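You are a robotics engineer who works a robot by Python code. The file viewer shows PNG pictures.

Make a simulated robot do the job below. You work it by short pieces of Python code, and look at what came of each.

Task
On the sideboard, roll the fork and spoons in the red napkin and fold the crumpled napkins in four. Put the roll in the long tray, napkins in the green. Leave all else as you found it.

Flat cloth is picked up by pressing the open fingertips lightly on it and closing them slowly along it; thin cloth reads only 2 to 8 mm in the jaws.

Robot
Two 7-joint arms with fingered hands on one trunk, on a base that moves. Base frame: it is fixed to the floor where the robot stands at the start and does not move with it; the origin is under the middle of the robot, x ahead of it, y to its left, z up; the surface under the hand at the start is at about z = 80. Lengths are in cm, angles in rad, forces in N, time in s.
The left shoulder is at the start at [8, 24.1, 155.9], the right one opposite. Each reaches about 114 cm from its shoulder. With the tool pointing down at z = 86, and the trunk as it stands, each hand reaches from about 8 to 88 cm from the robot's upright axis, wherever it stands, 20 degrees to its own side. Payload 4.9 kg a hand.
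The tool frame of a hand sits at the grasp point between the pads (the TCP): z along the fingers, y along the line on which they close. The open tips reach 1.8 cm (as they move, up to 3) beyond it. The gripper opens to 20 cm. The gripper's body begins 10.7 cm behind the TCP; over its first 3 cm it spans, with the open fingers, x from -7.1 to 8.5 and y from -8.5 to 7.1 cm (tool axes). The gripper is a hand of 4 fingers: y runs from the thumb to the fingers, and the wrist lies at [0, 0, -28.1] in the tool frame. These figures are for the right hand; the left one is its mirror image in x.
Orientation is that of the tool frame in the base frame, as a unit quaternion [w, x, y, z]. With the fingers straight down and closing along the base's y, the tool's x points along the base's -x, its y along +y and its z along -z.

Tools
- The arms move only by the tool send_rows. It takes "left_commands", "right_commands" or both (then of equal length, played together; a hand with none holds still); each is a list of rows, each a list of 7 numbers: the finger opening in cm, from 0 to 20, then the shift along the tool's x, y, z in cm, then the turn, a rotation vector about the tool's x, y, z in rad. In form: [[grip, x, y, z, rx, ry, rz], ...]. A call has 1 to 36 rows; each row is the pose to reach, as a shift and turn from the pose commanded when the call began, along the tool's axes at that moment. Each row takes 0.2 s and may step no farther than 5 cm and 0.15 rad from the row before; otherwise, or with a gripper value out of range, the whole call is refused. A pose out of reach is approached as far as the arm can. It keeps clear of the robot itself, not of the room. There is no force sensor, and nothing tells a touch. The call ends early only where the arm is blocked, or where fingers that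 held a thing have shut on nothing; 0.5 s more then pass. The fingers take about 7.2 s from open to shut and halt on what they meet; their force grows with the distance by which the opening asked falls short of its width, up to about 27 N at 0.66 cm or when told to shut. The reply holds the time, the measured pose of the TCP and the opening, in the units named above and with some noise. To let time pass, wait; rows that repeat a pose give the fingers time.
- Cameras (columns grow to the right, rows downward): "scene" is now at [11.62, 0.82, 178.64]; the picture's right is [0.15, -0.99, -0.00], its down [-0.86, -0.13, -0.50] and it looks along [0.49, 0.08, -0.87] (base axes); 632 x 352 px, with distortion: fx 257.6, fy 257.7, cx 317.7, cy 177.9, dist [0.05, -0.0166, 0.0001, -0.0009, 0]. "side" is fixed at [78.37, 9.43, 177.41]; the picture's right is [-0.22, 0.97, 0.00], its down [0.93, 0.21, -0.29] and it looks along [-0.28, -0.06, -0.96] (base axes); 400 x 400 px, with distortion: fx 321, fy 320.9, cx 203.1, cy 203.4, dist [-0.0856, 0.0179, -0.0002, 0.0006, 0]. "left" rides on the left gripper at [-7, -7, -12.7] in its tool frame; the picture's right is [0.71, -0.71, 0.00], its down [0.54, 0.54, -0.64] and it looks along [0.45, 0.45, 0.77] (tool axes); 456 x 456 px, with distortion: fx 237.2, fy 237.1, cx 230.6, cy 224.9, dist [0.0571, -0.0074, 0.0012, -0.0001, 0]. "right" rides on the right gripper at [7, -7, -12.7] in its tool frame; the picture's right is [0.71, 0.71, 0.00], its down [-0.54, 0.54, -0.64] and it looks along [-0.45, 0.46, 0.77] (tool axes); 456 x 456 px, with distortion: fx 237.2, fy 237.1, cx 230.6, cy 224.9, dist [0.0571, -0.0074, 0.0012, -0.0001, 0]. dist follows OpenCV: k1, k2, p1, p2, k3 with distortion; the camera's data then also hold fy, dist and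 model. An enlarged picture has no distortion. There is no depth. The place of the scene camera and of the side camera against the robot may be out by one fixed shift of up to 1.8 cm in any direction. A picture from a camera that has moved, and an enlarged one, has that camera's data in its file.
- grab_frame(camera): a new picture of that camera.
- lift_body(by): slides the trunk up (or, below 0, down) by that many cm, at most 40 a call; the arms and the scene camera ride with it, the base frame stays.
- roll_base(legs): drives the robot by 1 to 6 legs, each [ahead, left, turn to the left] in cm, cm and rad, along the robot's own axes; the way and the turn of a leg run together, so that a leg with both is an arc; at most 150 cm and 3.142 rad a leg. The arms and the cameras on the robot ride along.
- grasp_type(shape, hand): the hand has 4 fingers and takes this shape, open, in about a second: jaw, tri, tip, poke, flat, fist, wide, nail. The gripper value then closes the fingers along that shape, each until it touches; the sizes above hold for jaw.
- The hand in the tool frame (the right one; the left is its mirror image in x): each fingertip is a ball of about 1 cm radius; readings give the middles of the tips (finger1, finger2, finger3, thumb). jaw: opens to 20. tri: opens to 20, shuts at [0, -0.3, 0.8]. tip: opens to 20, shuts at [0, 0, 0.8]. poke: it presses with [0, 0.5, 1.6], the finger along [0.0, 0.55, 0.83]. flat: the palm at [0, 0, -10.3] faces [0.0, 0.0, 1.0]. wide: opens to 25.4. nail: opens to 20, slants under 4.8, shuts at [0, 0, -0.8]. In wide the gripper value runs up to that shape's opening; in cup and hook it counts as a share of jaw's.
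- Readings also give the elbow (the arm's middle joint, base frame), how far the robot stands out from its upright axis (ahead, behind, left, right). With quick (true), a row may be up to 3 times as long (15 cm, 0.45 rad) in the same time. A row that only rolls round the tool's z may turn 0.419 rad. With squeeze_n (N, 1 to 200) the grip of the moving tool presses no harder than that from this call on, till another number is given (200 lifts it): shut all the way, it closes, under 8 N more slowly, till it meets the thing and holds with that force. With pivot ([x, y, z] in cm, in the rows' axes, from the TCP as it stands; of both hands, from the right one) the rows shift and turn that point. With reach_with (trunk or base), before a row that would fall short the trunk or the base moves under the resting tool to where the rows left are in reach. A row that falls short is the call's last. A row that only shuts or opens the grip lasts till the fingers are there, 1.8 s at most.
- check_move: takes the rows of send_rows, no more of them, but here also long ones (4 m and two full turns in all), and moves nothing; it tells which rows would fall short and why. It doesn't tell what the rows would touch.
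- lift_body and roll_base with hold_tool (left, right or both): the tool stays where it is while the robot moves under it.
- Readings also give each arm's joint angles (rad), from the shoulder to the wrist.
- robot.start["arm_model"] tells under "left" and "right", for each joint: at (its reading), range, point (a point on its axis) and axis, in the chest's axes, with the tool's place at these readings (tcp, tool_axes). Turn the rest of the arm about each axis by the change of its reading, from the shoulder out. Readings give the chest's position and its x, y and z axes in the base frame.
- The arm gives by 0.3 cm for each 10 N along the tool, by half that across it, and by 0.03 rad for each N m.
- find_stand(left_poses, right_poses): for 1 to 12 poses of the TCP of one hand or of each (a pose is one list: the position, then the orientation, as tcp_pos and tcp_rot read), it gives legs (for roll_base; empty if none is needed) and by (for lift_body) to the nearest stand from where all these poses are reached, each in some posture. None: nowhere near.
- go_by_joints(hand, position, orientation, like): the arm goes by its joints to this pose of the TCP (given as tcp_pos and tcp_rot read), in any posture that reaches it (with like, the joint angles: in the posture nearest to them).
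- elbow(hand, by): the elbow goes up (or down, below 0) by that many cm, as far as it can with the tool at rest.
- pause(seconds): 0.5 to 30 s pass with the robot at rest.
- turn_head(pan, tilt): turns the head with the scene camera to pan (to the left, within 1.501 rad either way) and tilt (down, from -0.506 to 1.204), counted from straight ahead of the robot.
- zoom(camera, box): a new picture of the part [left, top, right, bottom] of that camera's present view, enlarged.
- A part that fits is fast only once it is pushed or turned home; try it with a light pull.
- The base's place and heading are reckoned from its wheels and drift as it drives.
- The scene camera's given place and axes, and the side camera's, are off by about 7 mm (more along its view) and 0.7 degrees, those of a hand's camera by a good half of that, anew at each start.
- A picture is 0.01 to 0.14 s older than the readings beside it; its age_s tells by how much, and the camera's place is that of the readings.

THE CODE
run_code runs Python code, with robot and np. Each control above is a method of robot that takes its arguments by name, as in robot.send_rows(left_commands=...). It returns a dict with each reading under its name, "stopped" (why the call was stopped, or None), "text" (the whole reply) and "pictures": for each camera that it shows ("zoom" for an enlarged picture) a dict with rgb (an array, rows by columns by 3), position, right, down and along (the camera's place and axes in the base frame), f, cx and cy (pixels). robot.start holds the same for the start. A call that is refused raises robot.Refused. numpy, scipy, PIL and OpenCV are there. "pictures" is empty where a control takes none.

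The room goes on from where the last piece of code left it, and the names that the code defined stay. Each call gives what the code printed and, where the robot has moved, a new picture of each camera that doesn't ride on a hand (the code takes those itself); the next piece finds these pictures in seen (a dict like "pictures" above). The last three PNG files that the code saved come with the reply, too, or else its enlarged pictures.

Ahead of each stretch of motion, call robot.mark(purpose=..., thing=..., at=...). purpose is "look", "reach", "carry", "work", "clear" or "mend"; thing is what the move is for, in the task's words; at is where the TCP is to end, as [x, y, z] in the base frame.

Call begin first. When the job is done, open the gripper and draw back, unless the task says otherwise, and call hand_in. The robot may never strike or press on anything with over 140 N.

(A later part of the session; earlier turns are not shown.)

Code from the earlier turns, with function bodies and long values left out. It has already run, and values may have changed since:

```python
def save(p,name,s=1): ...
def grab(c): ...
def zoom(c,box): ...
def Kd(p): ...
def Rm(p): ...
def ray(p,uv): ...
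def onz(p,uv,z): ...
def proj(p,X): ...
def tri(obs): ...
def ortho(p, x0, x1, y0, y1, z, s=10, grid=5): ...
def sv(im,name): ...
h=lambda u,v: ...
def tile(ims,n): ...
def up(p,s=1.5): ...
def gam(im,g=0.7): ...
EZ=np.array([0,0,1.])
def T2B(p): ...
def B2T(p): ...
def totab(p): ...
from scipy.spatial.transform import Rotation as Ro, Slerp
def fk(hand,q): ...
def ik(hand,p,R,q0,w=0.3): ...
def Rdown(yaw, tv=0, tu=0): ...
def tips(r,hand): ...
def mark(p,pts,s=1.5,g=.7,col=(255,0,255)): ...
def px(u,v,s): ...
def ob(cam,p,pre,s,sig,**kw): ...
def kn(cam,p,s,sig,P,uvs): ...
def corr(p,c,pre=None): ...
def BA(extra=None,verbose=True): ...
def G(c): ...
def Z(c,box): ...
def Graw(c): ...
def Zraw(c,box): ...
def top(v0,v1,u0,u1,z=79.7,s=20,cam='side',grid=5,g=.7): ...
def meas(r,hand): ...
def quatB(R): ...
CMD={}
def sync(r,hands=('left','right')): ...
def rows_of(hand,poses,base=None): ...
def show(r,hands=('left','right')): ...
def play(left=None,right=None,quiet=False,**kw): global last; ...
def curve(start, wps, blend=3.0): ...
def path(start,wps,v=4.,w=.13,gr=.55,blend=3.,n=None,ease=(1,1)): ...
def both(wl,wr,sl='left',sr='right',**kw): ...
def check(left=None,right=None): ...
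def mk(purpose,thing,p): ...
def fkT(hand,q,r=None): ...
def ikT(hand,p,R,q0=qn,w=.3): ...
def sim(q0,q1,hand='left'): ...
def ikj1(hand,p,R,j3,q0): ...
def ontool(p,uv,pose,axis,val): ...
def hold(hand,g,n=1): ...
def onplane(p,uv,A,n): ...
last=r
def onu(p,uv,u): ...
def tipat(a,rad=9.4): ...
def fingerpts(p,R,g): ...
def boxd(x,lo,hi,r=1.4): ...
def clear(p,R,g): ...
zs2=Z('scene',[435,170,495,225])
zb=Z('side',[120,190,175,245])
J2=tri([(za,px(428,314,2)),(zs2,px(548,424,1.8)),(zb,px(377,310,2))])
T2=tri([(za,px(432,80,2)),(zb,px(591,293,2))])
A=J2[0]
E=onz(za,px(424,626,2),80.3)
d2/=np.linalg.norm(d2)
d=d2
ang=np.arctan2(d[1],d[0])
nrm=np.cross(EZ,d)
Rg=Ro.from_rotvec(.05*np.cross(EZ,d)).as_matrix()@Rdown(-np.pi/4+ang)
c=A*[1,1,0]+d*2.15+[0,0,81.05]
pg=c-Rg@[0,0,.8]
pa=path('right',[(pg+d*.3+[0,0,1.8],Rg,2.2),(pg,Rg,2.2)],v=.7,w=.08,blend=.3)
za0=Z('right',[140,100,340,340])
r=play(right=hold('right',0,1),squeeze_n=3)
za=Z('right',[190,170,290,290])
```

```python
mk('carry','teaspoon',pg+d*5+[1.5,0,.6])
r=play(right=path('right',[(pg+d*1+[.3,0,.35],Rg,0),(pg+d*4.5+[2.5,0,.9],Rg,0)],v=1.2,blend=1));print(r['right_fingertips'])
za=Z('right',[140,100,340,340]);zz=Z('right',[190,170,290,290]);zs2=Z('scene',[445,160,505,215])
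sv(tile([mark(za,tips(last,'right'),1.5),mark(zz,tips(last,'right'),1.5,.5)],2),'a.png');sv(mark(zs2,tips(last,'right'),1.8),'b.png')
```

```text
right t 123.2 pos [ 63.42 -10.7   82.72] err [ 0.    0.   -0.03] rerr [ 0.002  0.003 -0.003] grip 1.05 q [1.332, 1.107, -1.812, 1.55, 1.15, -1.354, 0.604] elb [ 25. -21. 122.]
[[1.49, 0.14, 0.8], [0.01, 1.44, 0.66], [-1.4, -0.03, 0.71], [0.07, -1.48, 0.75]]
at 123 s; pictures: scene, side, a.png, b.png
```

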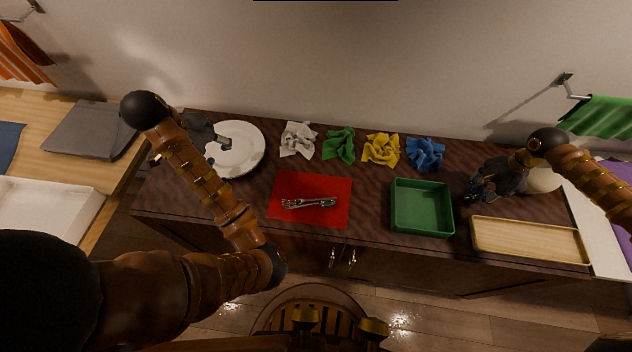

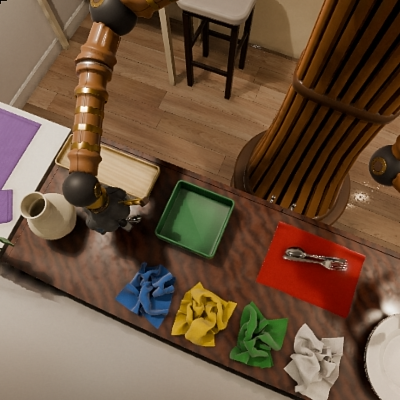

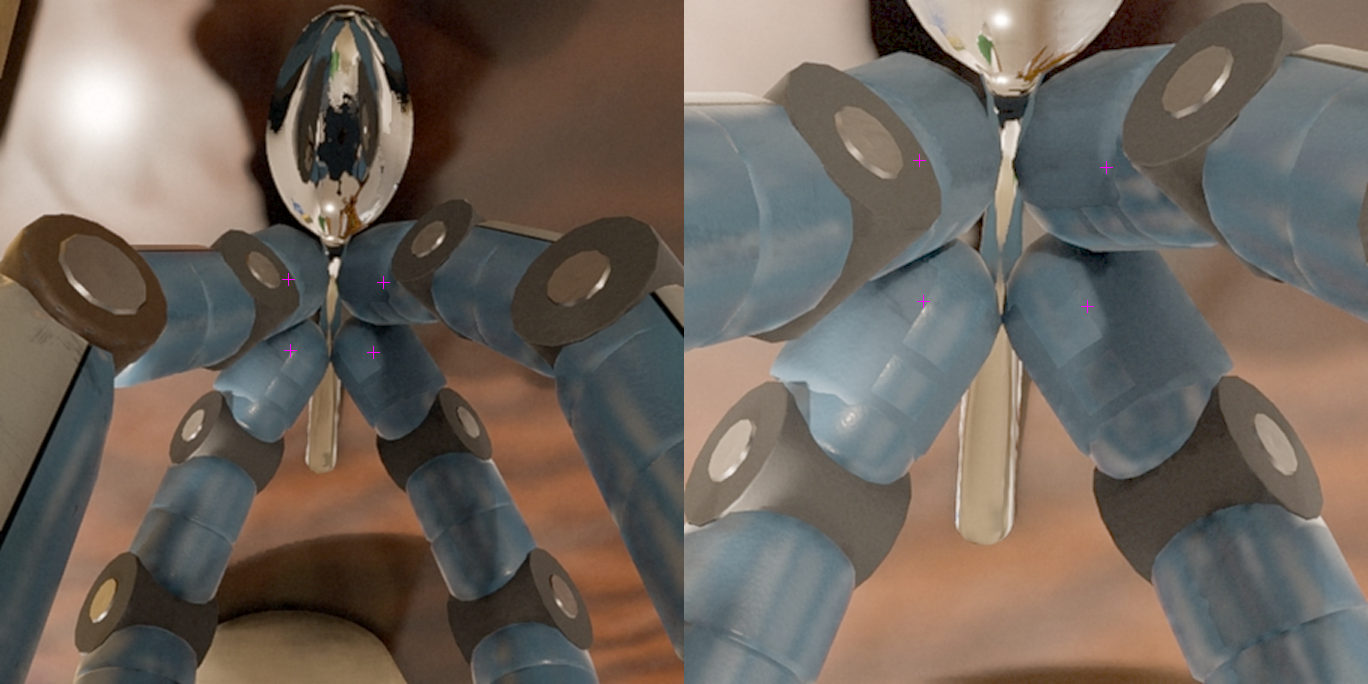

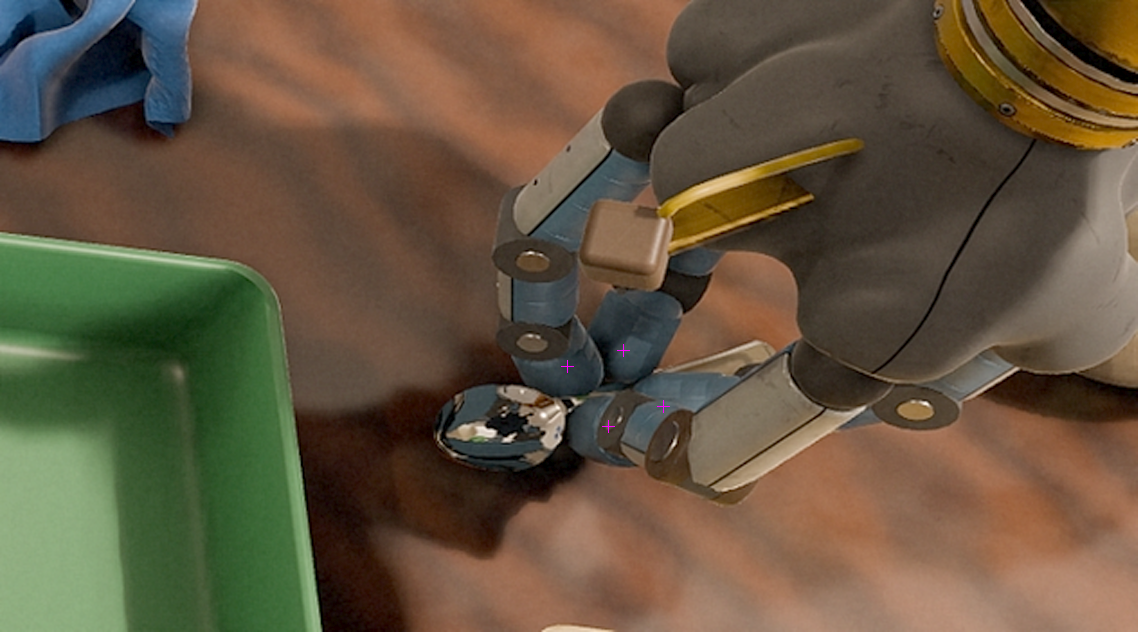

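```python
p1=CMD['right'][0]+d*2.2
r=play(right=path('right',[(p1*[1,1,0]+[0,0,82.0],Rg,0)],v=1.0),quiet=True)
r=play(right=hold('right',2.2),quiet=True)
Rg0=Rdown(-np.pi/4+ang)
pc=p1*[1,1,0]-d*4.55;print(pc,clear(pc+[0,0,81.9],Rg0,5.0))
mk('reach','teaspoon',pc+[0,0,81.9])
r=play(right=path('right',[(p1*[1,1,0]-d*.5+[0,0,83.4],Rg,3.4),(pc+[0,0,83.4],Rg0,5.0)],v=1.2,blend=1))
za=Z('right',[120,60,360,340]);zs2=Z('scene',[445,160,505,215]);zb=Z('side',[105,190,165,250])
sv(mark(za,tips(last,'right'),2),'a.png');sv(mark(zs2,tips(last,'right'),1.8),'b.png');sv(mark(zb,tips(last,'right'),1.5),'c.png')
```

```text
[62.28560867 -8.65051045  0.        ] [np.float64(1.59), np.float64(0.48), np.float64(80.1)]
right t 127.8 pos [62.28 -8.67 83.39] err [-0.01 -0.02 -0.01] rerr [ 0.006 -0.    -0.001] grip 5.03 q [1.358, 1.107, -1.843, 1.66, 1.075, -1.365, 0.7] elb [ 24. -21. 122.]
at 128 s; pictures: scene, side, a.png, b.png, c.png
```

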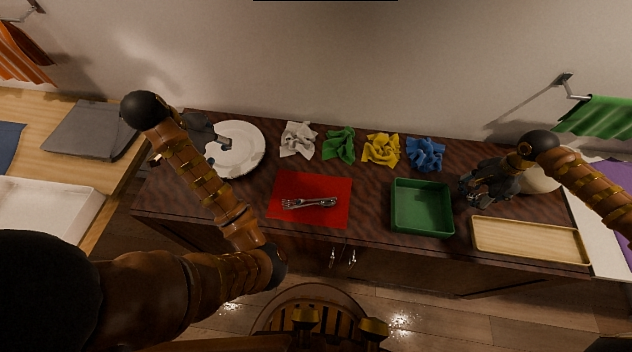

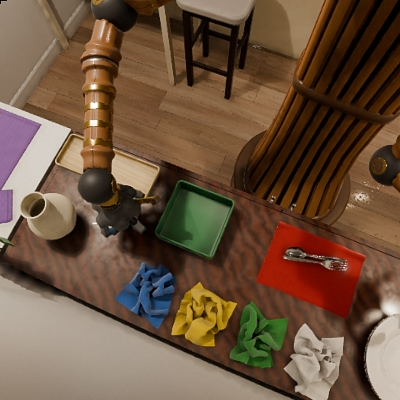

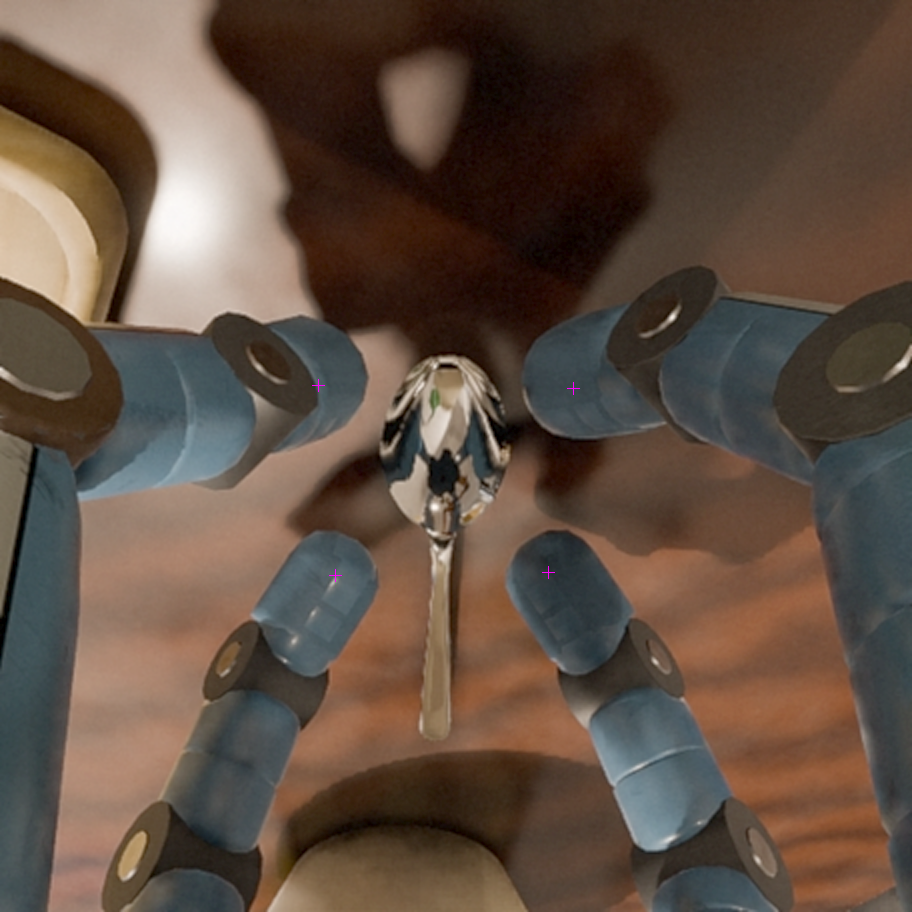

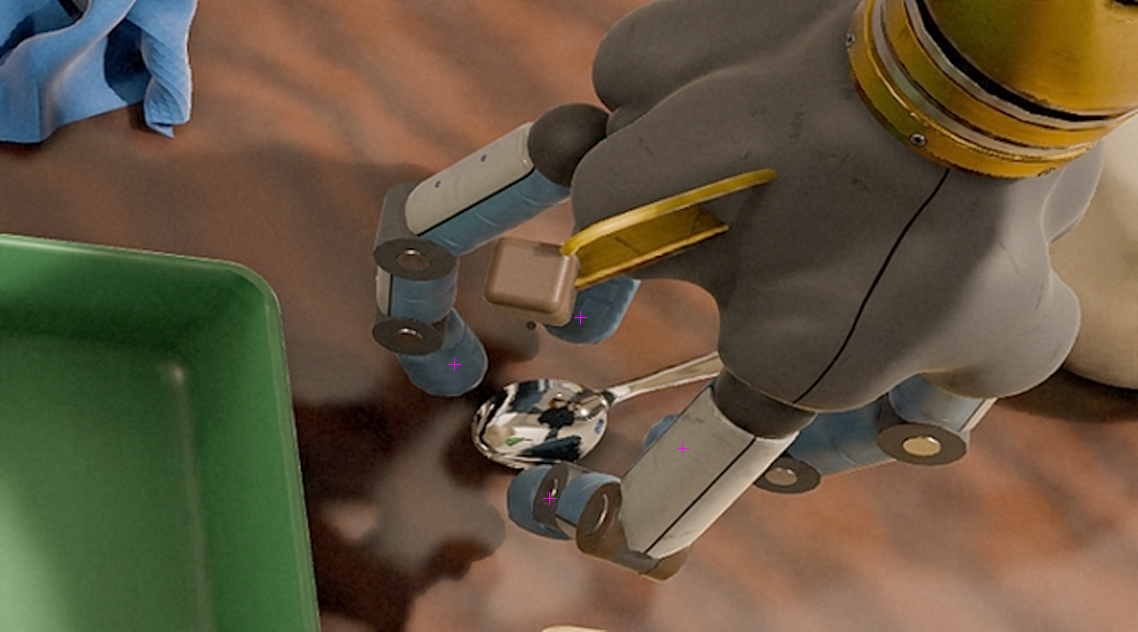

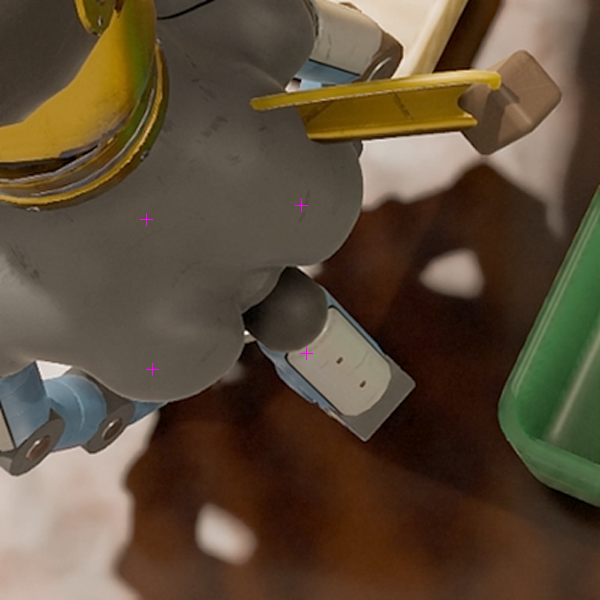

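```python
Jb=(onz(za,px(441,541,2),81.3)+onz(zs2,px(608,397,1.8),81.3))/2;Tb=(onz(za,px(447,356,2),80.7)+onz(zs2,px(474,437,1.8),80.7))/2
pc2=(Jb+Tb)/2*[1,1,0]+d*.15;print(Jb,Tb,pc2,pc)
r=play(right=path('right',[(pc2+[0,0,81.88],Rg0,4.9)],v=.7),quiet=True)
r=play(right=hold('right',0,1),squeeze_n=4);print(r['right_fingertips'])
za0=Z('right',[140,100,340,340])
mk('carry','teaspoon',(51.5,52,84))
r=play(right=path('right',[(pc2+[0,0,84.6],Rg0,0)],v=.9));print(r['right_fingertips'])
za=Z('right',[140,100,340,340]);zs2=Z('scene',[445,160,505,215])
sv(tile([mark(za0,tips(last,'right'),1.5),mark(za,tips(last,'right'),1.5)],2),'a.png');sv(mark(zs2,tips(last,'right'),1.8),'b.png')
zr=Z('scene',[265,175,355,235]);zq=Z('side',[265,225,360,295]);sv(tile([gam(up(zr,1.4)),gam(up(zq,1.5))],2),'c.png')
```

```text
[ 63.45537275 -10.84034359  81.3       ] [61.5680555  -6.82732109 80.7       ] [62.58414328 -8.96518689  0.        ] [62.28560867 -8.65051045  0.        ]
right t 130.9 pos [62.56 -8.95 81.94] err [-0.03  0.02  0.06] rerr [-0.001  0.001 -0.001] grip 3.16 q [1.347, 1.091, -1.85, 1.623, 1.059, -1.349, 0.688] elb [ 24. -21. 121.]
[[2.56, 0.08, 0.82], [-0.05, 2.45, 0.81], [-2.45, 0.03, 0.72], [0.04, -2.47, 0.84]]
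right t 132.4 pos [62.53 -9.   84.66] err [-0.05 -0.03  0.06] rerr [-0.001  0.001 -0.001] grip 3.12 q [1.356, 1.127, -1.833, 1.674, 1.089, -1.381, 0.709] elb [ 24. -22. 123.]
[[2.56, 0.08, 0.82], [-0.05, 2.45, 0.81], [-2.45, 0.03, 0.72], [0.04, -2.47, 0.84]]
at 132 s; pictures: scene, side, a.png, b.png, c.png
```

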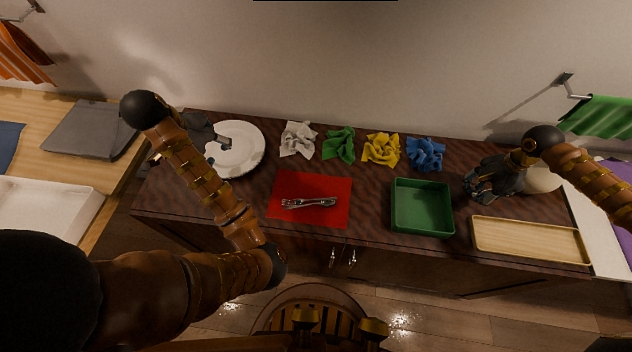

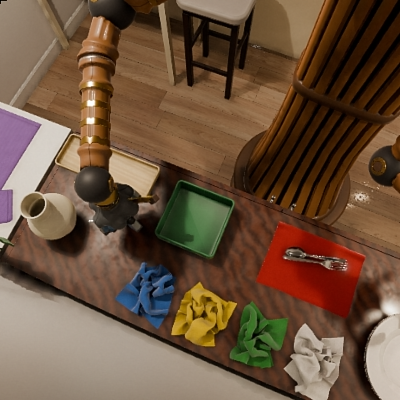

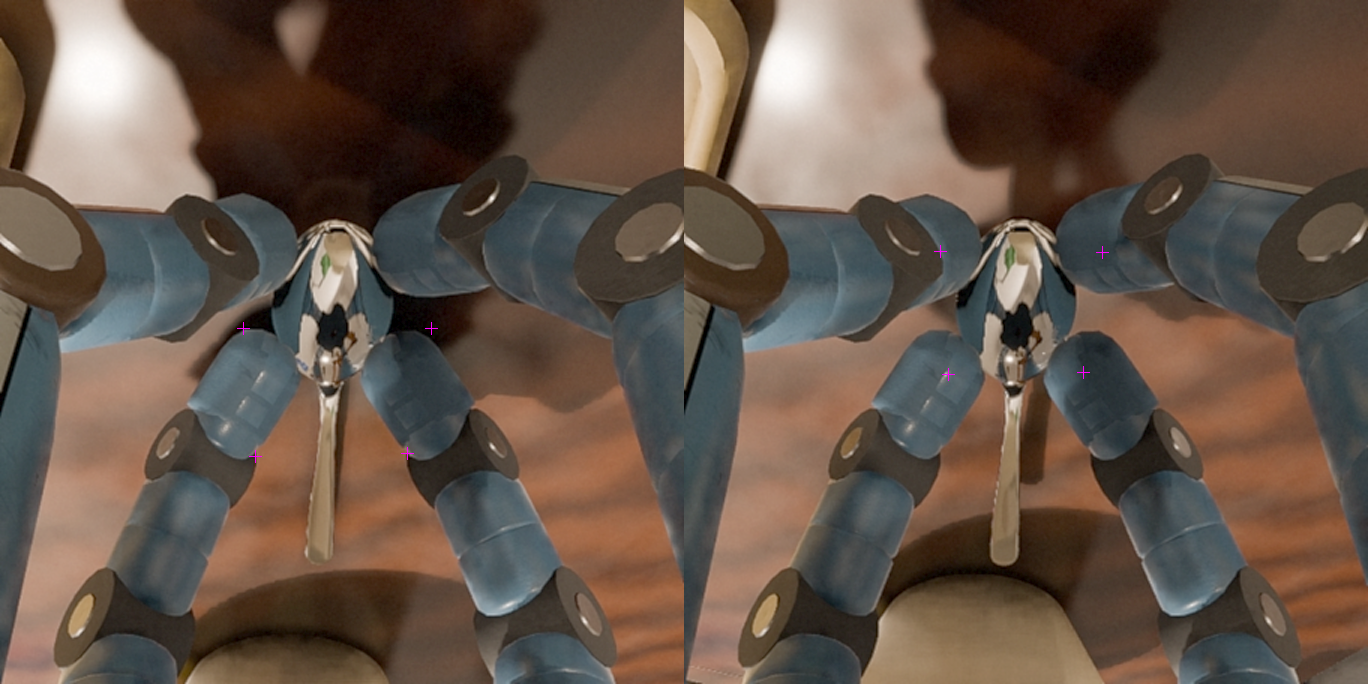

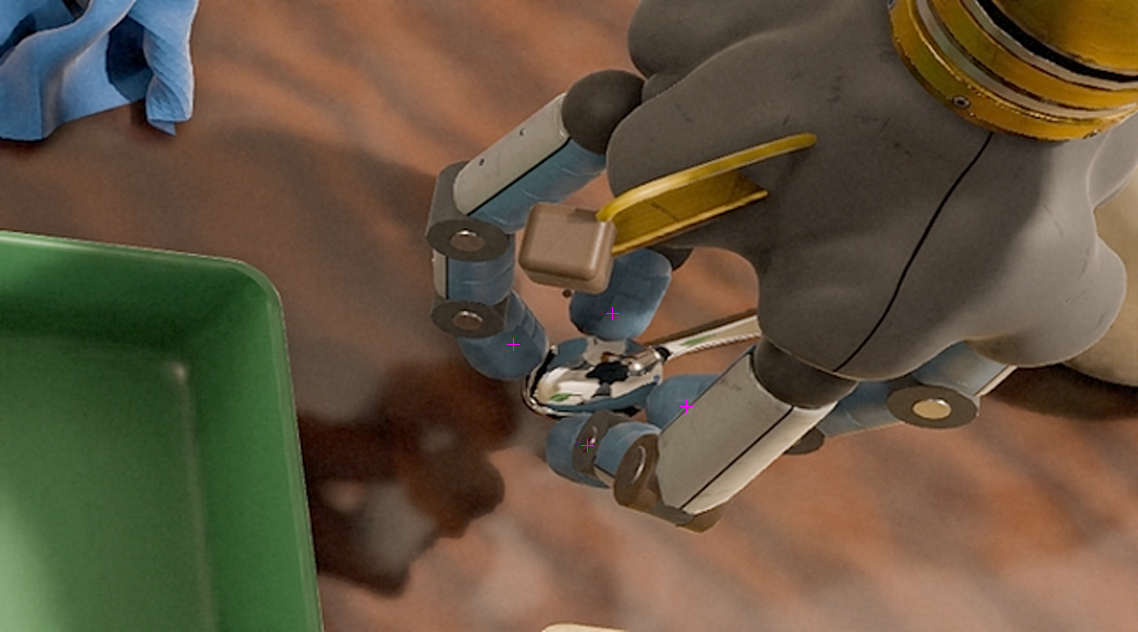

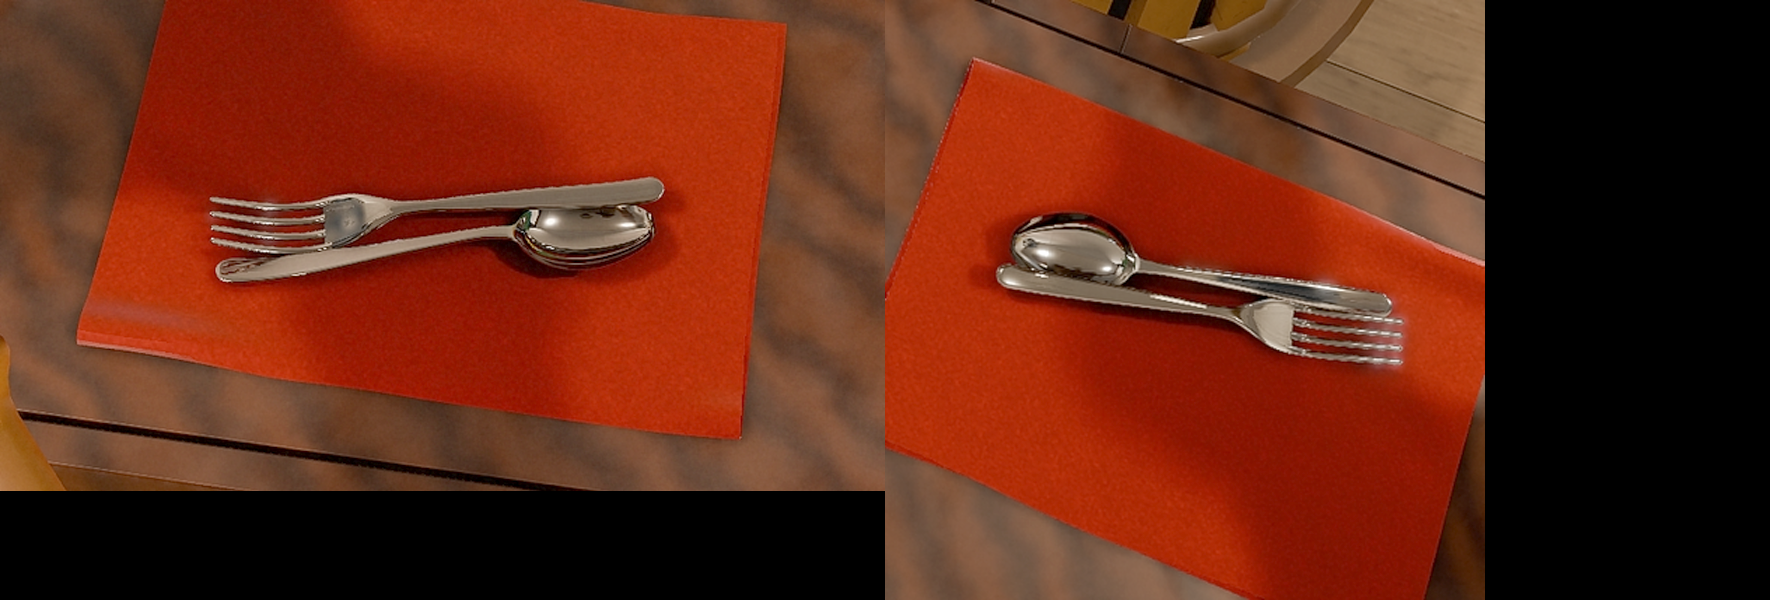

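```python
o=885
Js=tri([(zr,px(513,231,1.4)),(zq,px(1138-o,267,1.5))]);Ts=tri([(zr,px(654,220,1.4)),(zq,px(1012-o,238,1.5))]);print(Js,Ts)
print('near rim',tri([(zr,px(582,268,1.4)),(zq,px(1075-o,213,1.5))]),'fork end',tri([(zr,px(664,187,1.4)),(zq,px(997-o,274,1.5))]),'sp end',tri([(zr,px(216,272,1.4)),(zq,px(1391-o,305,1.5))]),'fork root',tri([(zr,px(326,222,1.4)),(zq,px(1292-o,330,1.5))]))
bc=(Js[0]+Ts[0])/2*[1,1,0]+[-.1,.3,0]
Rp=Rdown(-np.pi/4+1.69)
mk('carry','teaspoon',bc+[0,0,83.8])
pa=path('right',[(pc2+[0,1,91],Rdown(-np.pi/4+ang+.3),0),((54,32,91),Rdown(-np.pi/4+1.69-.3),0),(bc+[0,0,89],Rp,0),(bc+[0,0,84.6],Rp,0)],v=[2,3.5,3,1.8],blend=4,w=.14,ease=(1.5,1.5));print(len(pa));check(right=pa)
r=play(right=pa);print(r['right_fingertips'])
za=G('right');zs2=Z('scene',[255,140,375,240])
sv(mark(za,tips(last,'right'),2),'a.png');sv(mark(zs2,tips(last,'right'),1.8),'b.png')
```

```text
(array([51.64, 44.98, 81.82]), [0.06, 0.06]) (array([52.79, 38.96, 82.21]), [0.07, 0.07])
near rim (array([50.34, 41.62, 81.7 ]), [0.19, 0.19]) fork end (array([54.61, 38.8 , 81.82]), [0.05, 0.05]) sp end (array([48.38, 57.24, 80.74]), [0.02, 0.02]) fork root (array([51.39, 53.09, 80.69]), [0.04, 0.04])
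28
every row is in reach
right fingertips at the last pose, as now bent (base frame): [[56.4, 31.2, 83.7], [56.8, 34.7, 83.7], [60.2, 34.5, 83.7], [60.1, 31.0, 83.7]]
right t 138.9 pos [52.07 42.23 84.53] err [-0.05 -0.04 -0.07] rerr [-0.002 -0.001 -0.005] grip 3.08 q [0.414, 1.229, -2.028, 1.913, 1.072, -1.288, -0.819] elb [ 51.   3. 126.]
[[2.58, -0.09, 0.75], [-0.05, 2.45, 0.81], [-2.45, 0.03, 0.72], [0.04, -2.47, 0.84]]
at 139 s; pictures: scene, side, a.png, b.png
```

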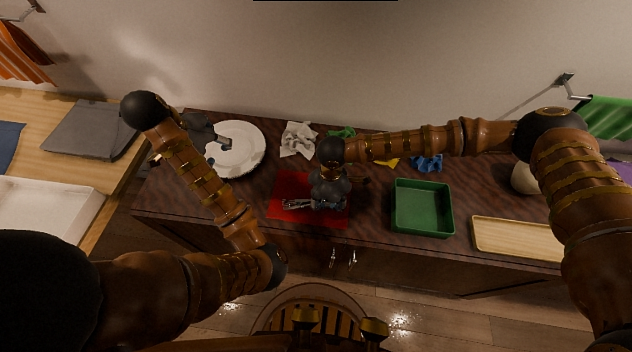

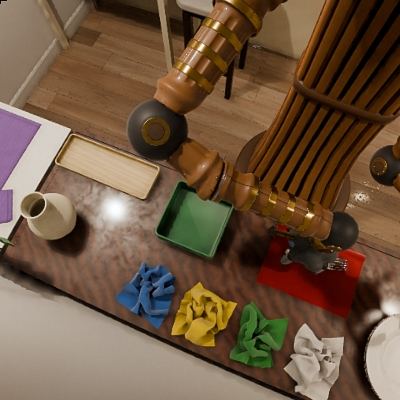

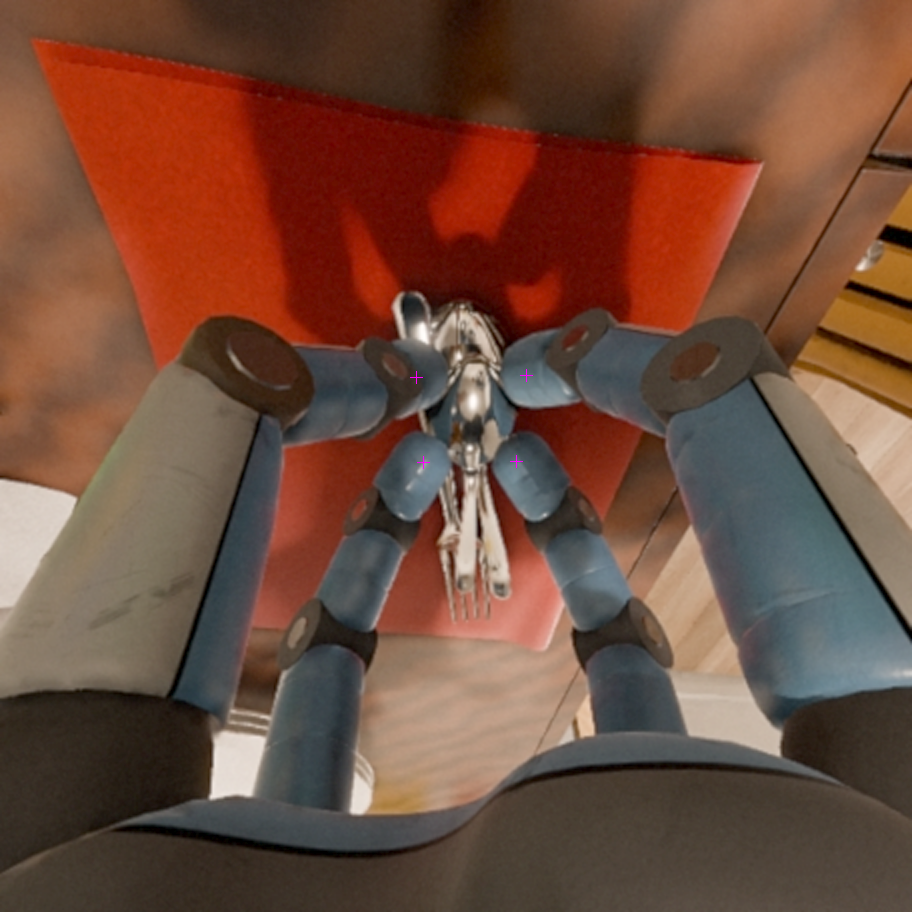

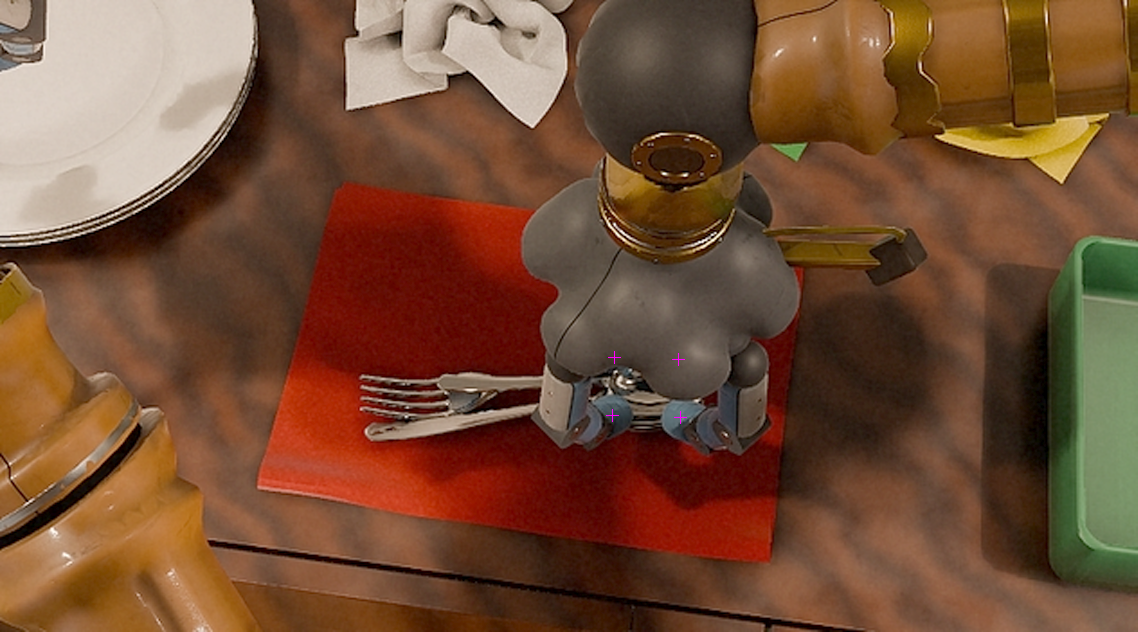

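```python
r=play(right=[(bc+[0,0,84.1],Rp,0),(bc+[0,0,83.8],Rp,0)],quiet=True)
mk('clear','teaspoon',bc+[0,0,84])
r=play(right=hold('right',8.6))
za=G('right');zs2=Z('scene',[265,165,365,240])
sv(mark(za,tips(last,'right'),2),'a.png');sv(mark(zs2,tips(last,'right'),1.8),'b.png');sv(top(38,70,28,68,s=22,z=81),'c.png')
```

```text
right t 141.2 pos [52.06 42.24 83.78] err [-0.06 -0.03 -0.02] rerr [-0.002 -0.001 -0.005] grip 8.54 q [0.412, 1.218, -2.035, 1.899, 1.063, -1.281, -0.822] elb [ 51.   3. 126.]
at 141 s; pictures: scene, side, a.png, b.png, c.png
```

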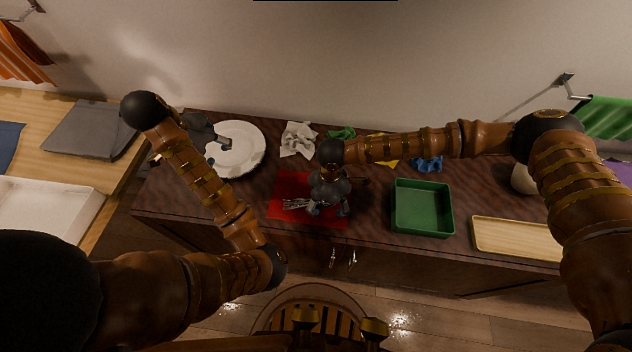

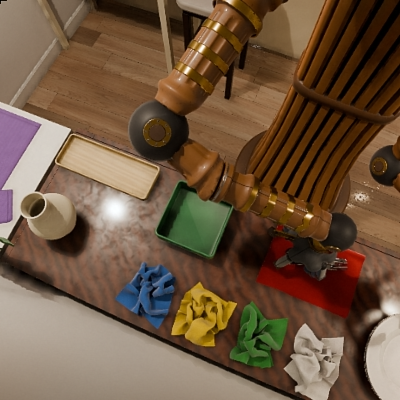

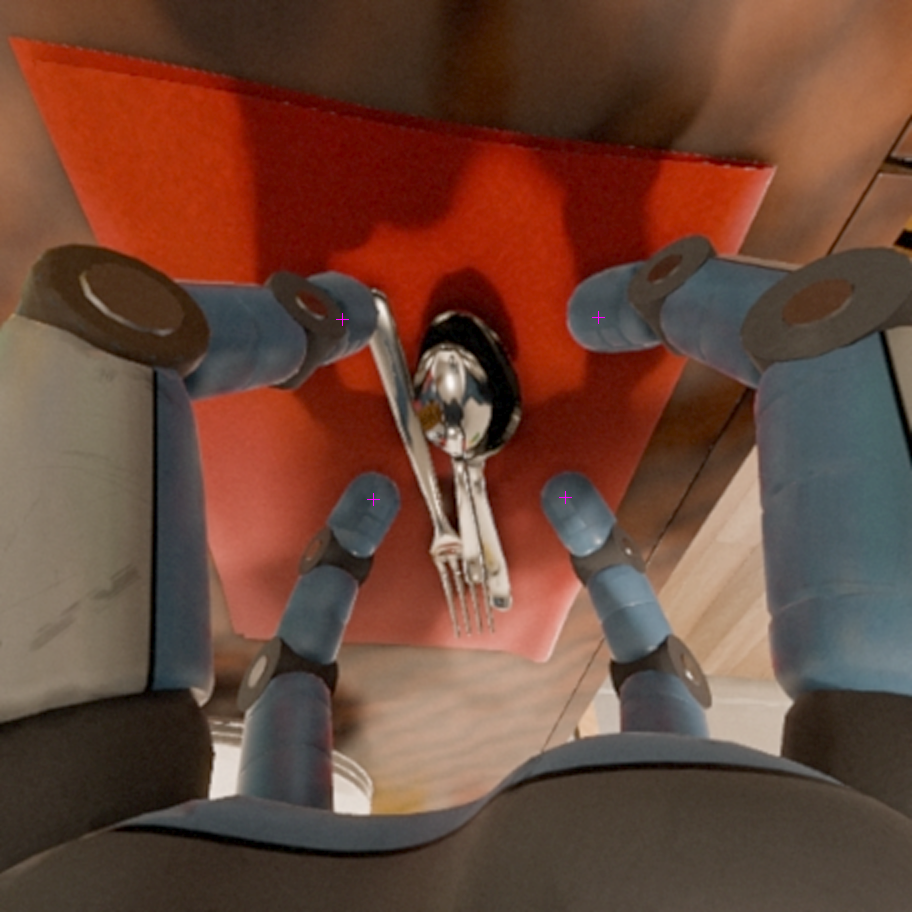

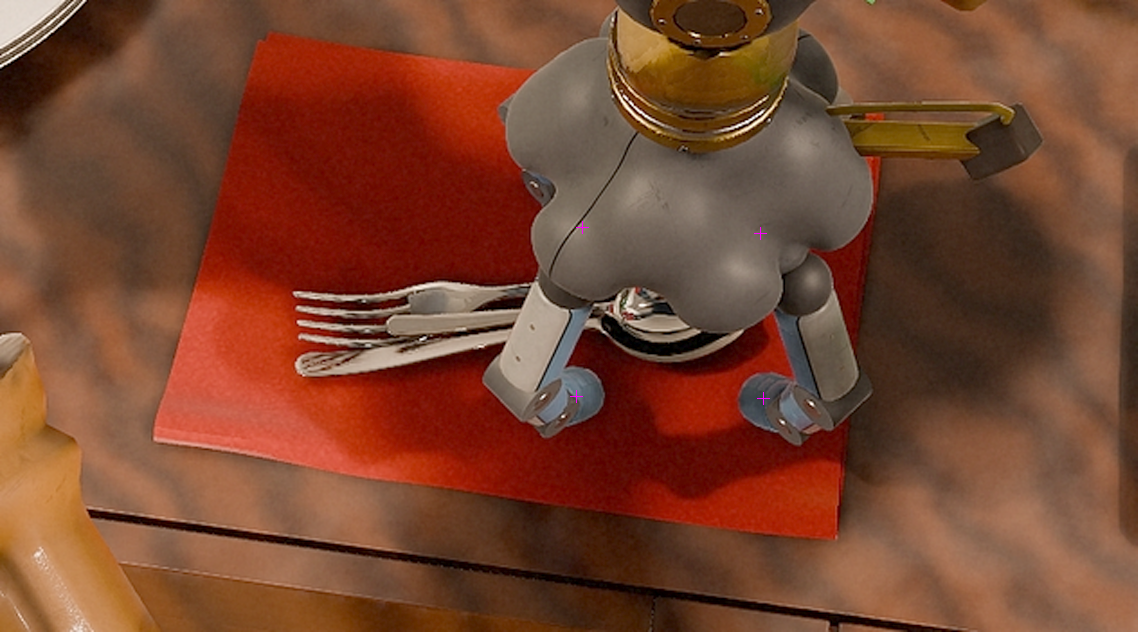

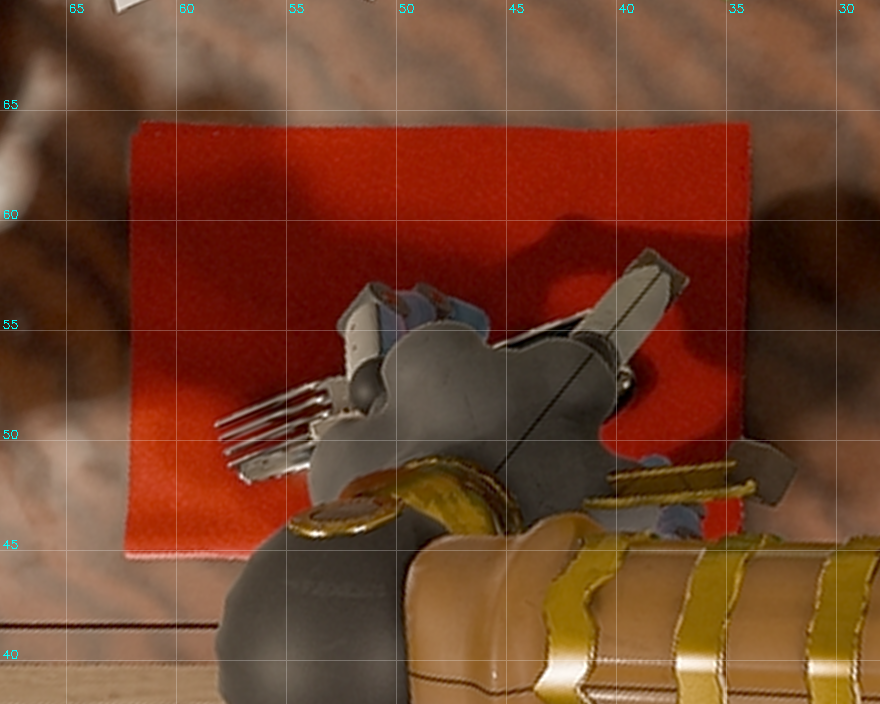

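```python
print(onz(za,px(378,293,2),80.6),onz(za,px(440,520,2),81.3),onz(za,px(521,410,2),81.7))
mk('work','fork and spoons',(50.6,43.6,82.3))
Ra=Rdown(np.pi/4+.3);Rb=Rdown(np.pi/4+.05)
pa=path('right',[((53.3,43.6,83.4),Ra,8.6),((53.3,43.6,82.35),Ra,8.6),((50.6,43.6,82.35),Rb,8.6)],v=[.8,.6,.6],w=.08,blend=.4)
r=play(right=pa);print(tips(last,'right').round(2))
za=G('right');zs2=Z('scene',[265,165,365,240])
sv(mark(za,tips(last,'right'),2),'a.png');sv(mark(zs2,tips(last,'right'),1.8),'b.png');sv(top(38,70,28,68,s=22,z=80.3),'c.png')
```

```text
[55.4705714  39.05183443 80.6       ] [52.57252402 49.19179534 81.3       ] [50.12404394 42.41724397 81.7       ]
right t 143.7 pos [50.52 43.57 82.35] err [-0.08 -0.03  0.  ] rerr [-0.003  0.001  0.006] grip 8.58 q [0.384, 1.18, -2.04, 1.887, 1.031, -1.293, -0.735] elb [ 51.   4. 124.]
[[47.08 39.59 81.6 ]
 [46.58 47.06 81.49]
 [54.07 47.48 81.56]
 [54.46 40.05 81.58]]
at 144 s; pictures: scene, side, a.png, b.png, c.png
```

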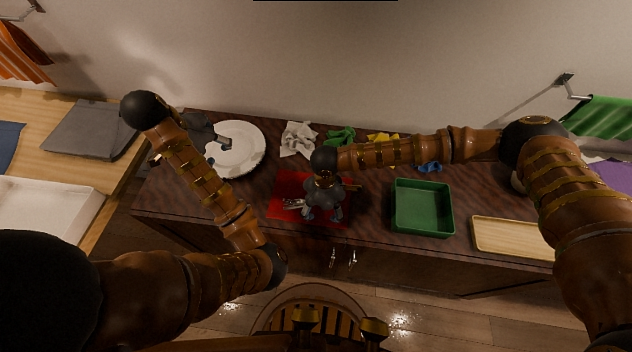

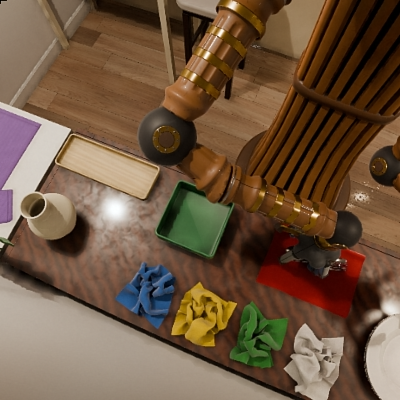

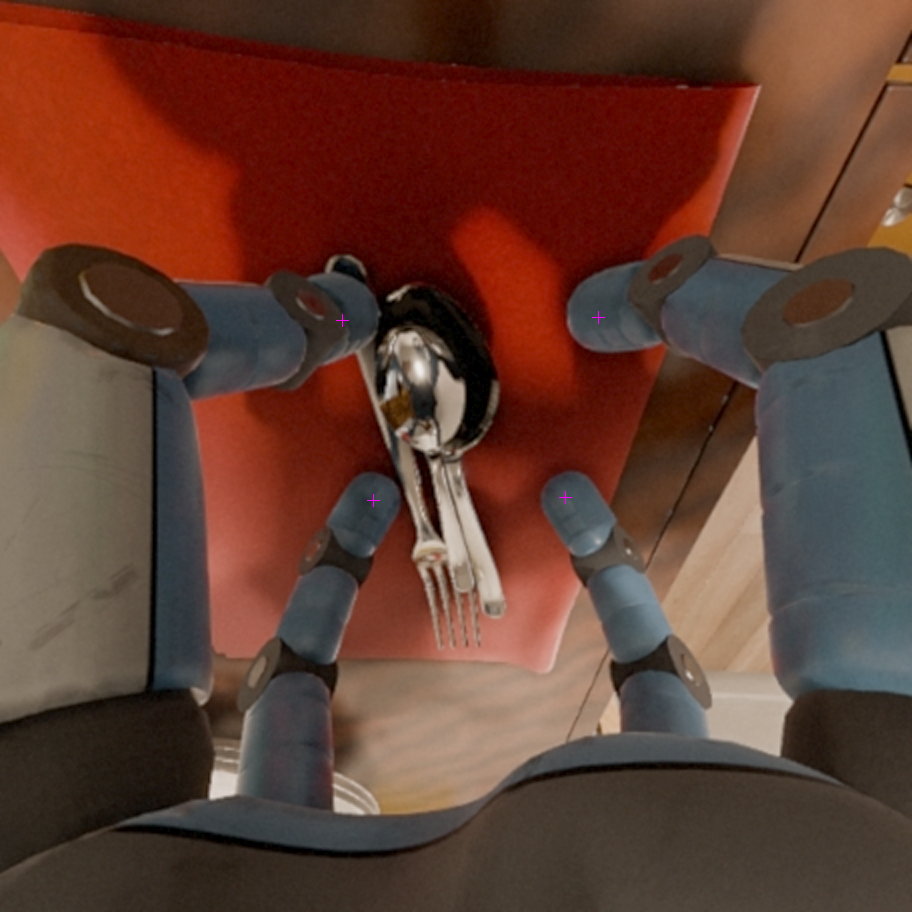

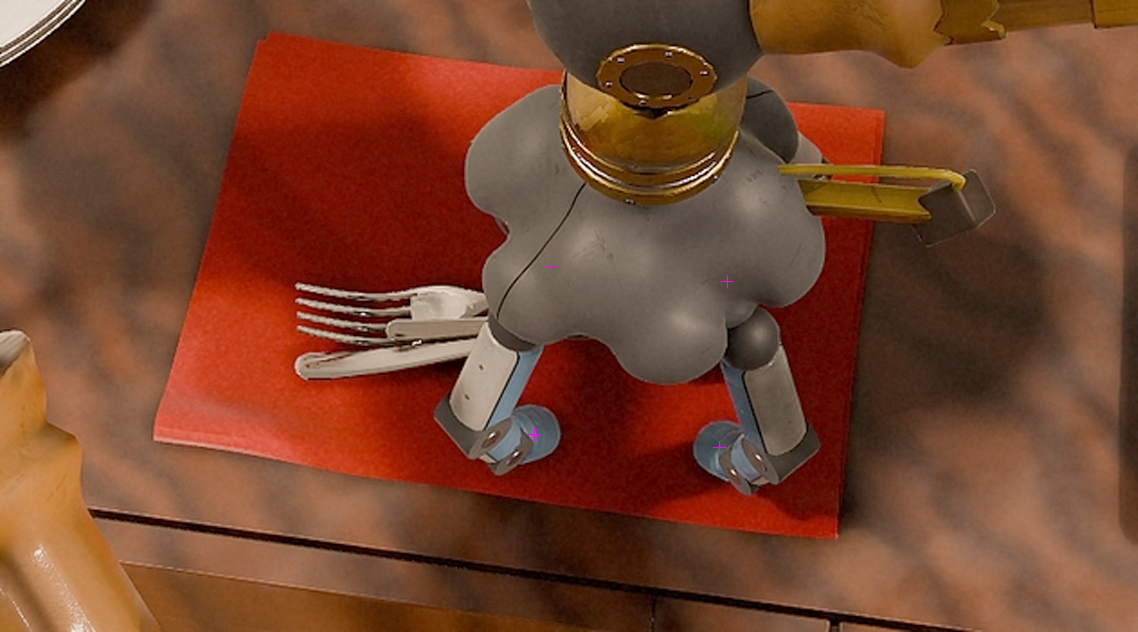

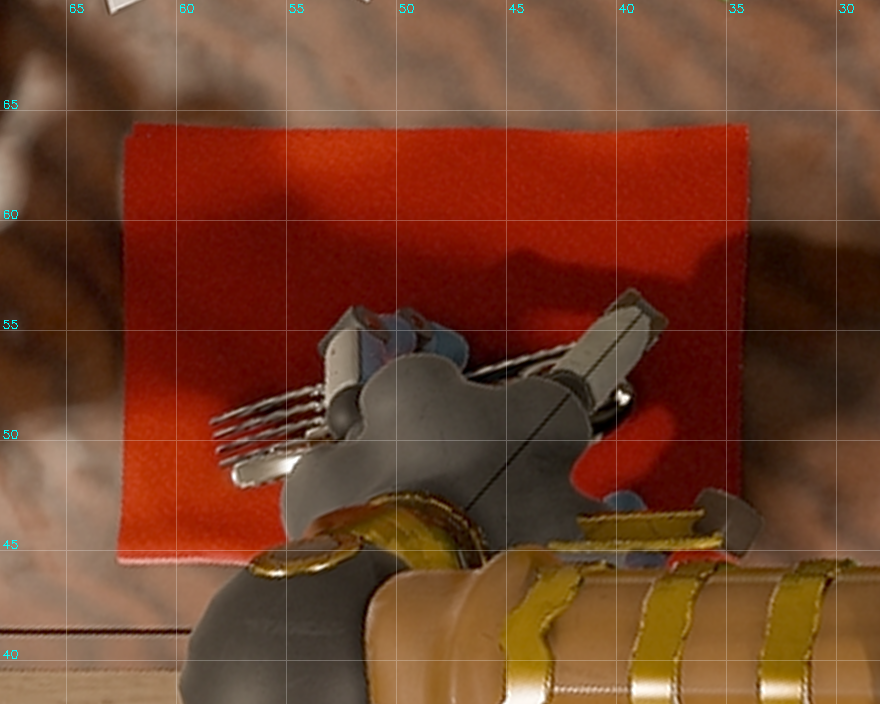

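```python
mk('work','fork and spoons',(51.5,48.5,82.3))
Ra=Rdown(np.pi/4+.24);Rb=Rdown(np.pi/4+.05)
pa=path('right',[((51.7,44.5,83.3),Rdown(np.pi/4+.15),8.3),((51.5,48.5,83.2),Ra,6.2),((51.5,48.5,82.3),Ra,5.8)],v=[.8,1.2,.6],w=.08,blend=.5)
r=play(right=pa,quiet=True)
za0=G('right')
r=play(right=hold('right',3.6),squeeze_n=3)
r=play(right=path('right',[((51.5,48.5,82.3),Rb,3.6)],w=.05));print(tips(last,'right').round(2))
za=G('right');zs2=Z('scene',[265,165,365,240])
sv(tile([mark(za0,tips(last,'right'),1.5),mark(za,tips(last,'right'),1.5)],2),'a.png');sv(mark(zs2,tips(last,'right'),1.8),'b.png');sv(top(38,70,28,68,s=22,z=80.8),'c.png')
```

```text
right t 147.3 pos [51.46 48.55 82.31] err [-0.04  0.05  0.01] rerr [-0.001  0.002 -0.002] grip 4.1 q [0.255, 1.192, -2.002, 1.787, 1.086, -1.267, -0.902] elb [ 52.  10. 125.]
right t 148.8 pos [51.47 48.55 82.32] err [-0.03  0.05  0.02] rerr [ 0.003 -0.001  0.002] grip 4.06 q [0.272, 1.159, -1.977, 1.789, 1.058, -1.299, -0.735] elb [ 52.   9. 124.]
[[49.69 46.65 81.61]
 [49.2  50.28 81.63]
 [53.42 50.58 81.54]
 [53.47 46.75 81.53]]
at 149 s; pictures: scene, side, a.png, b.png, c.png
```

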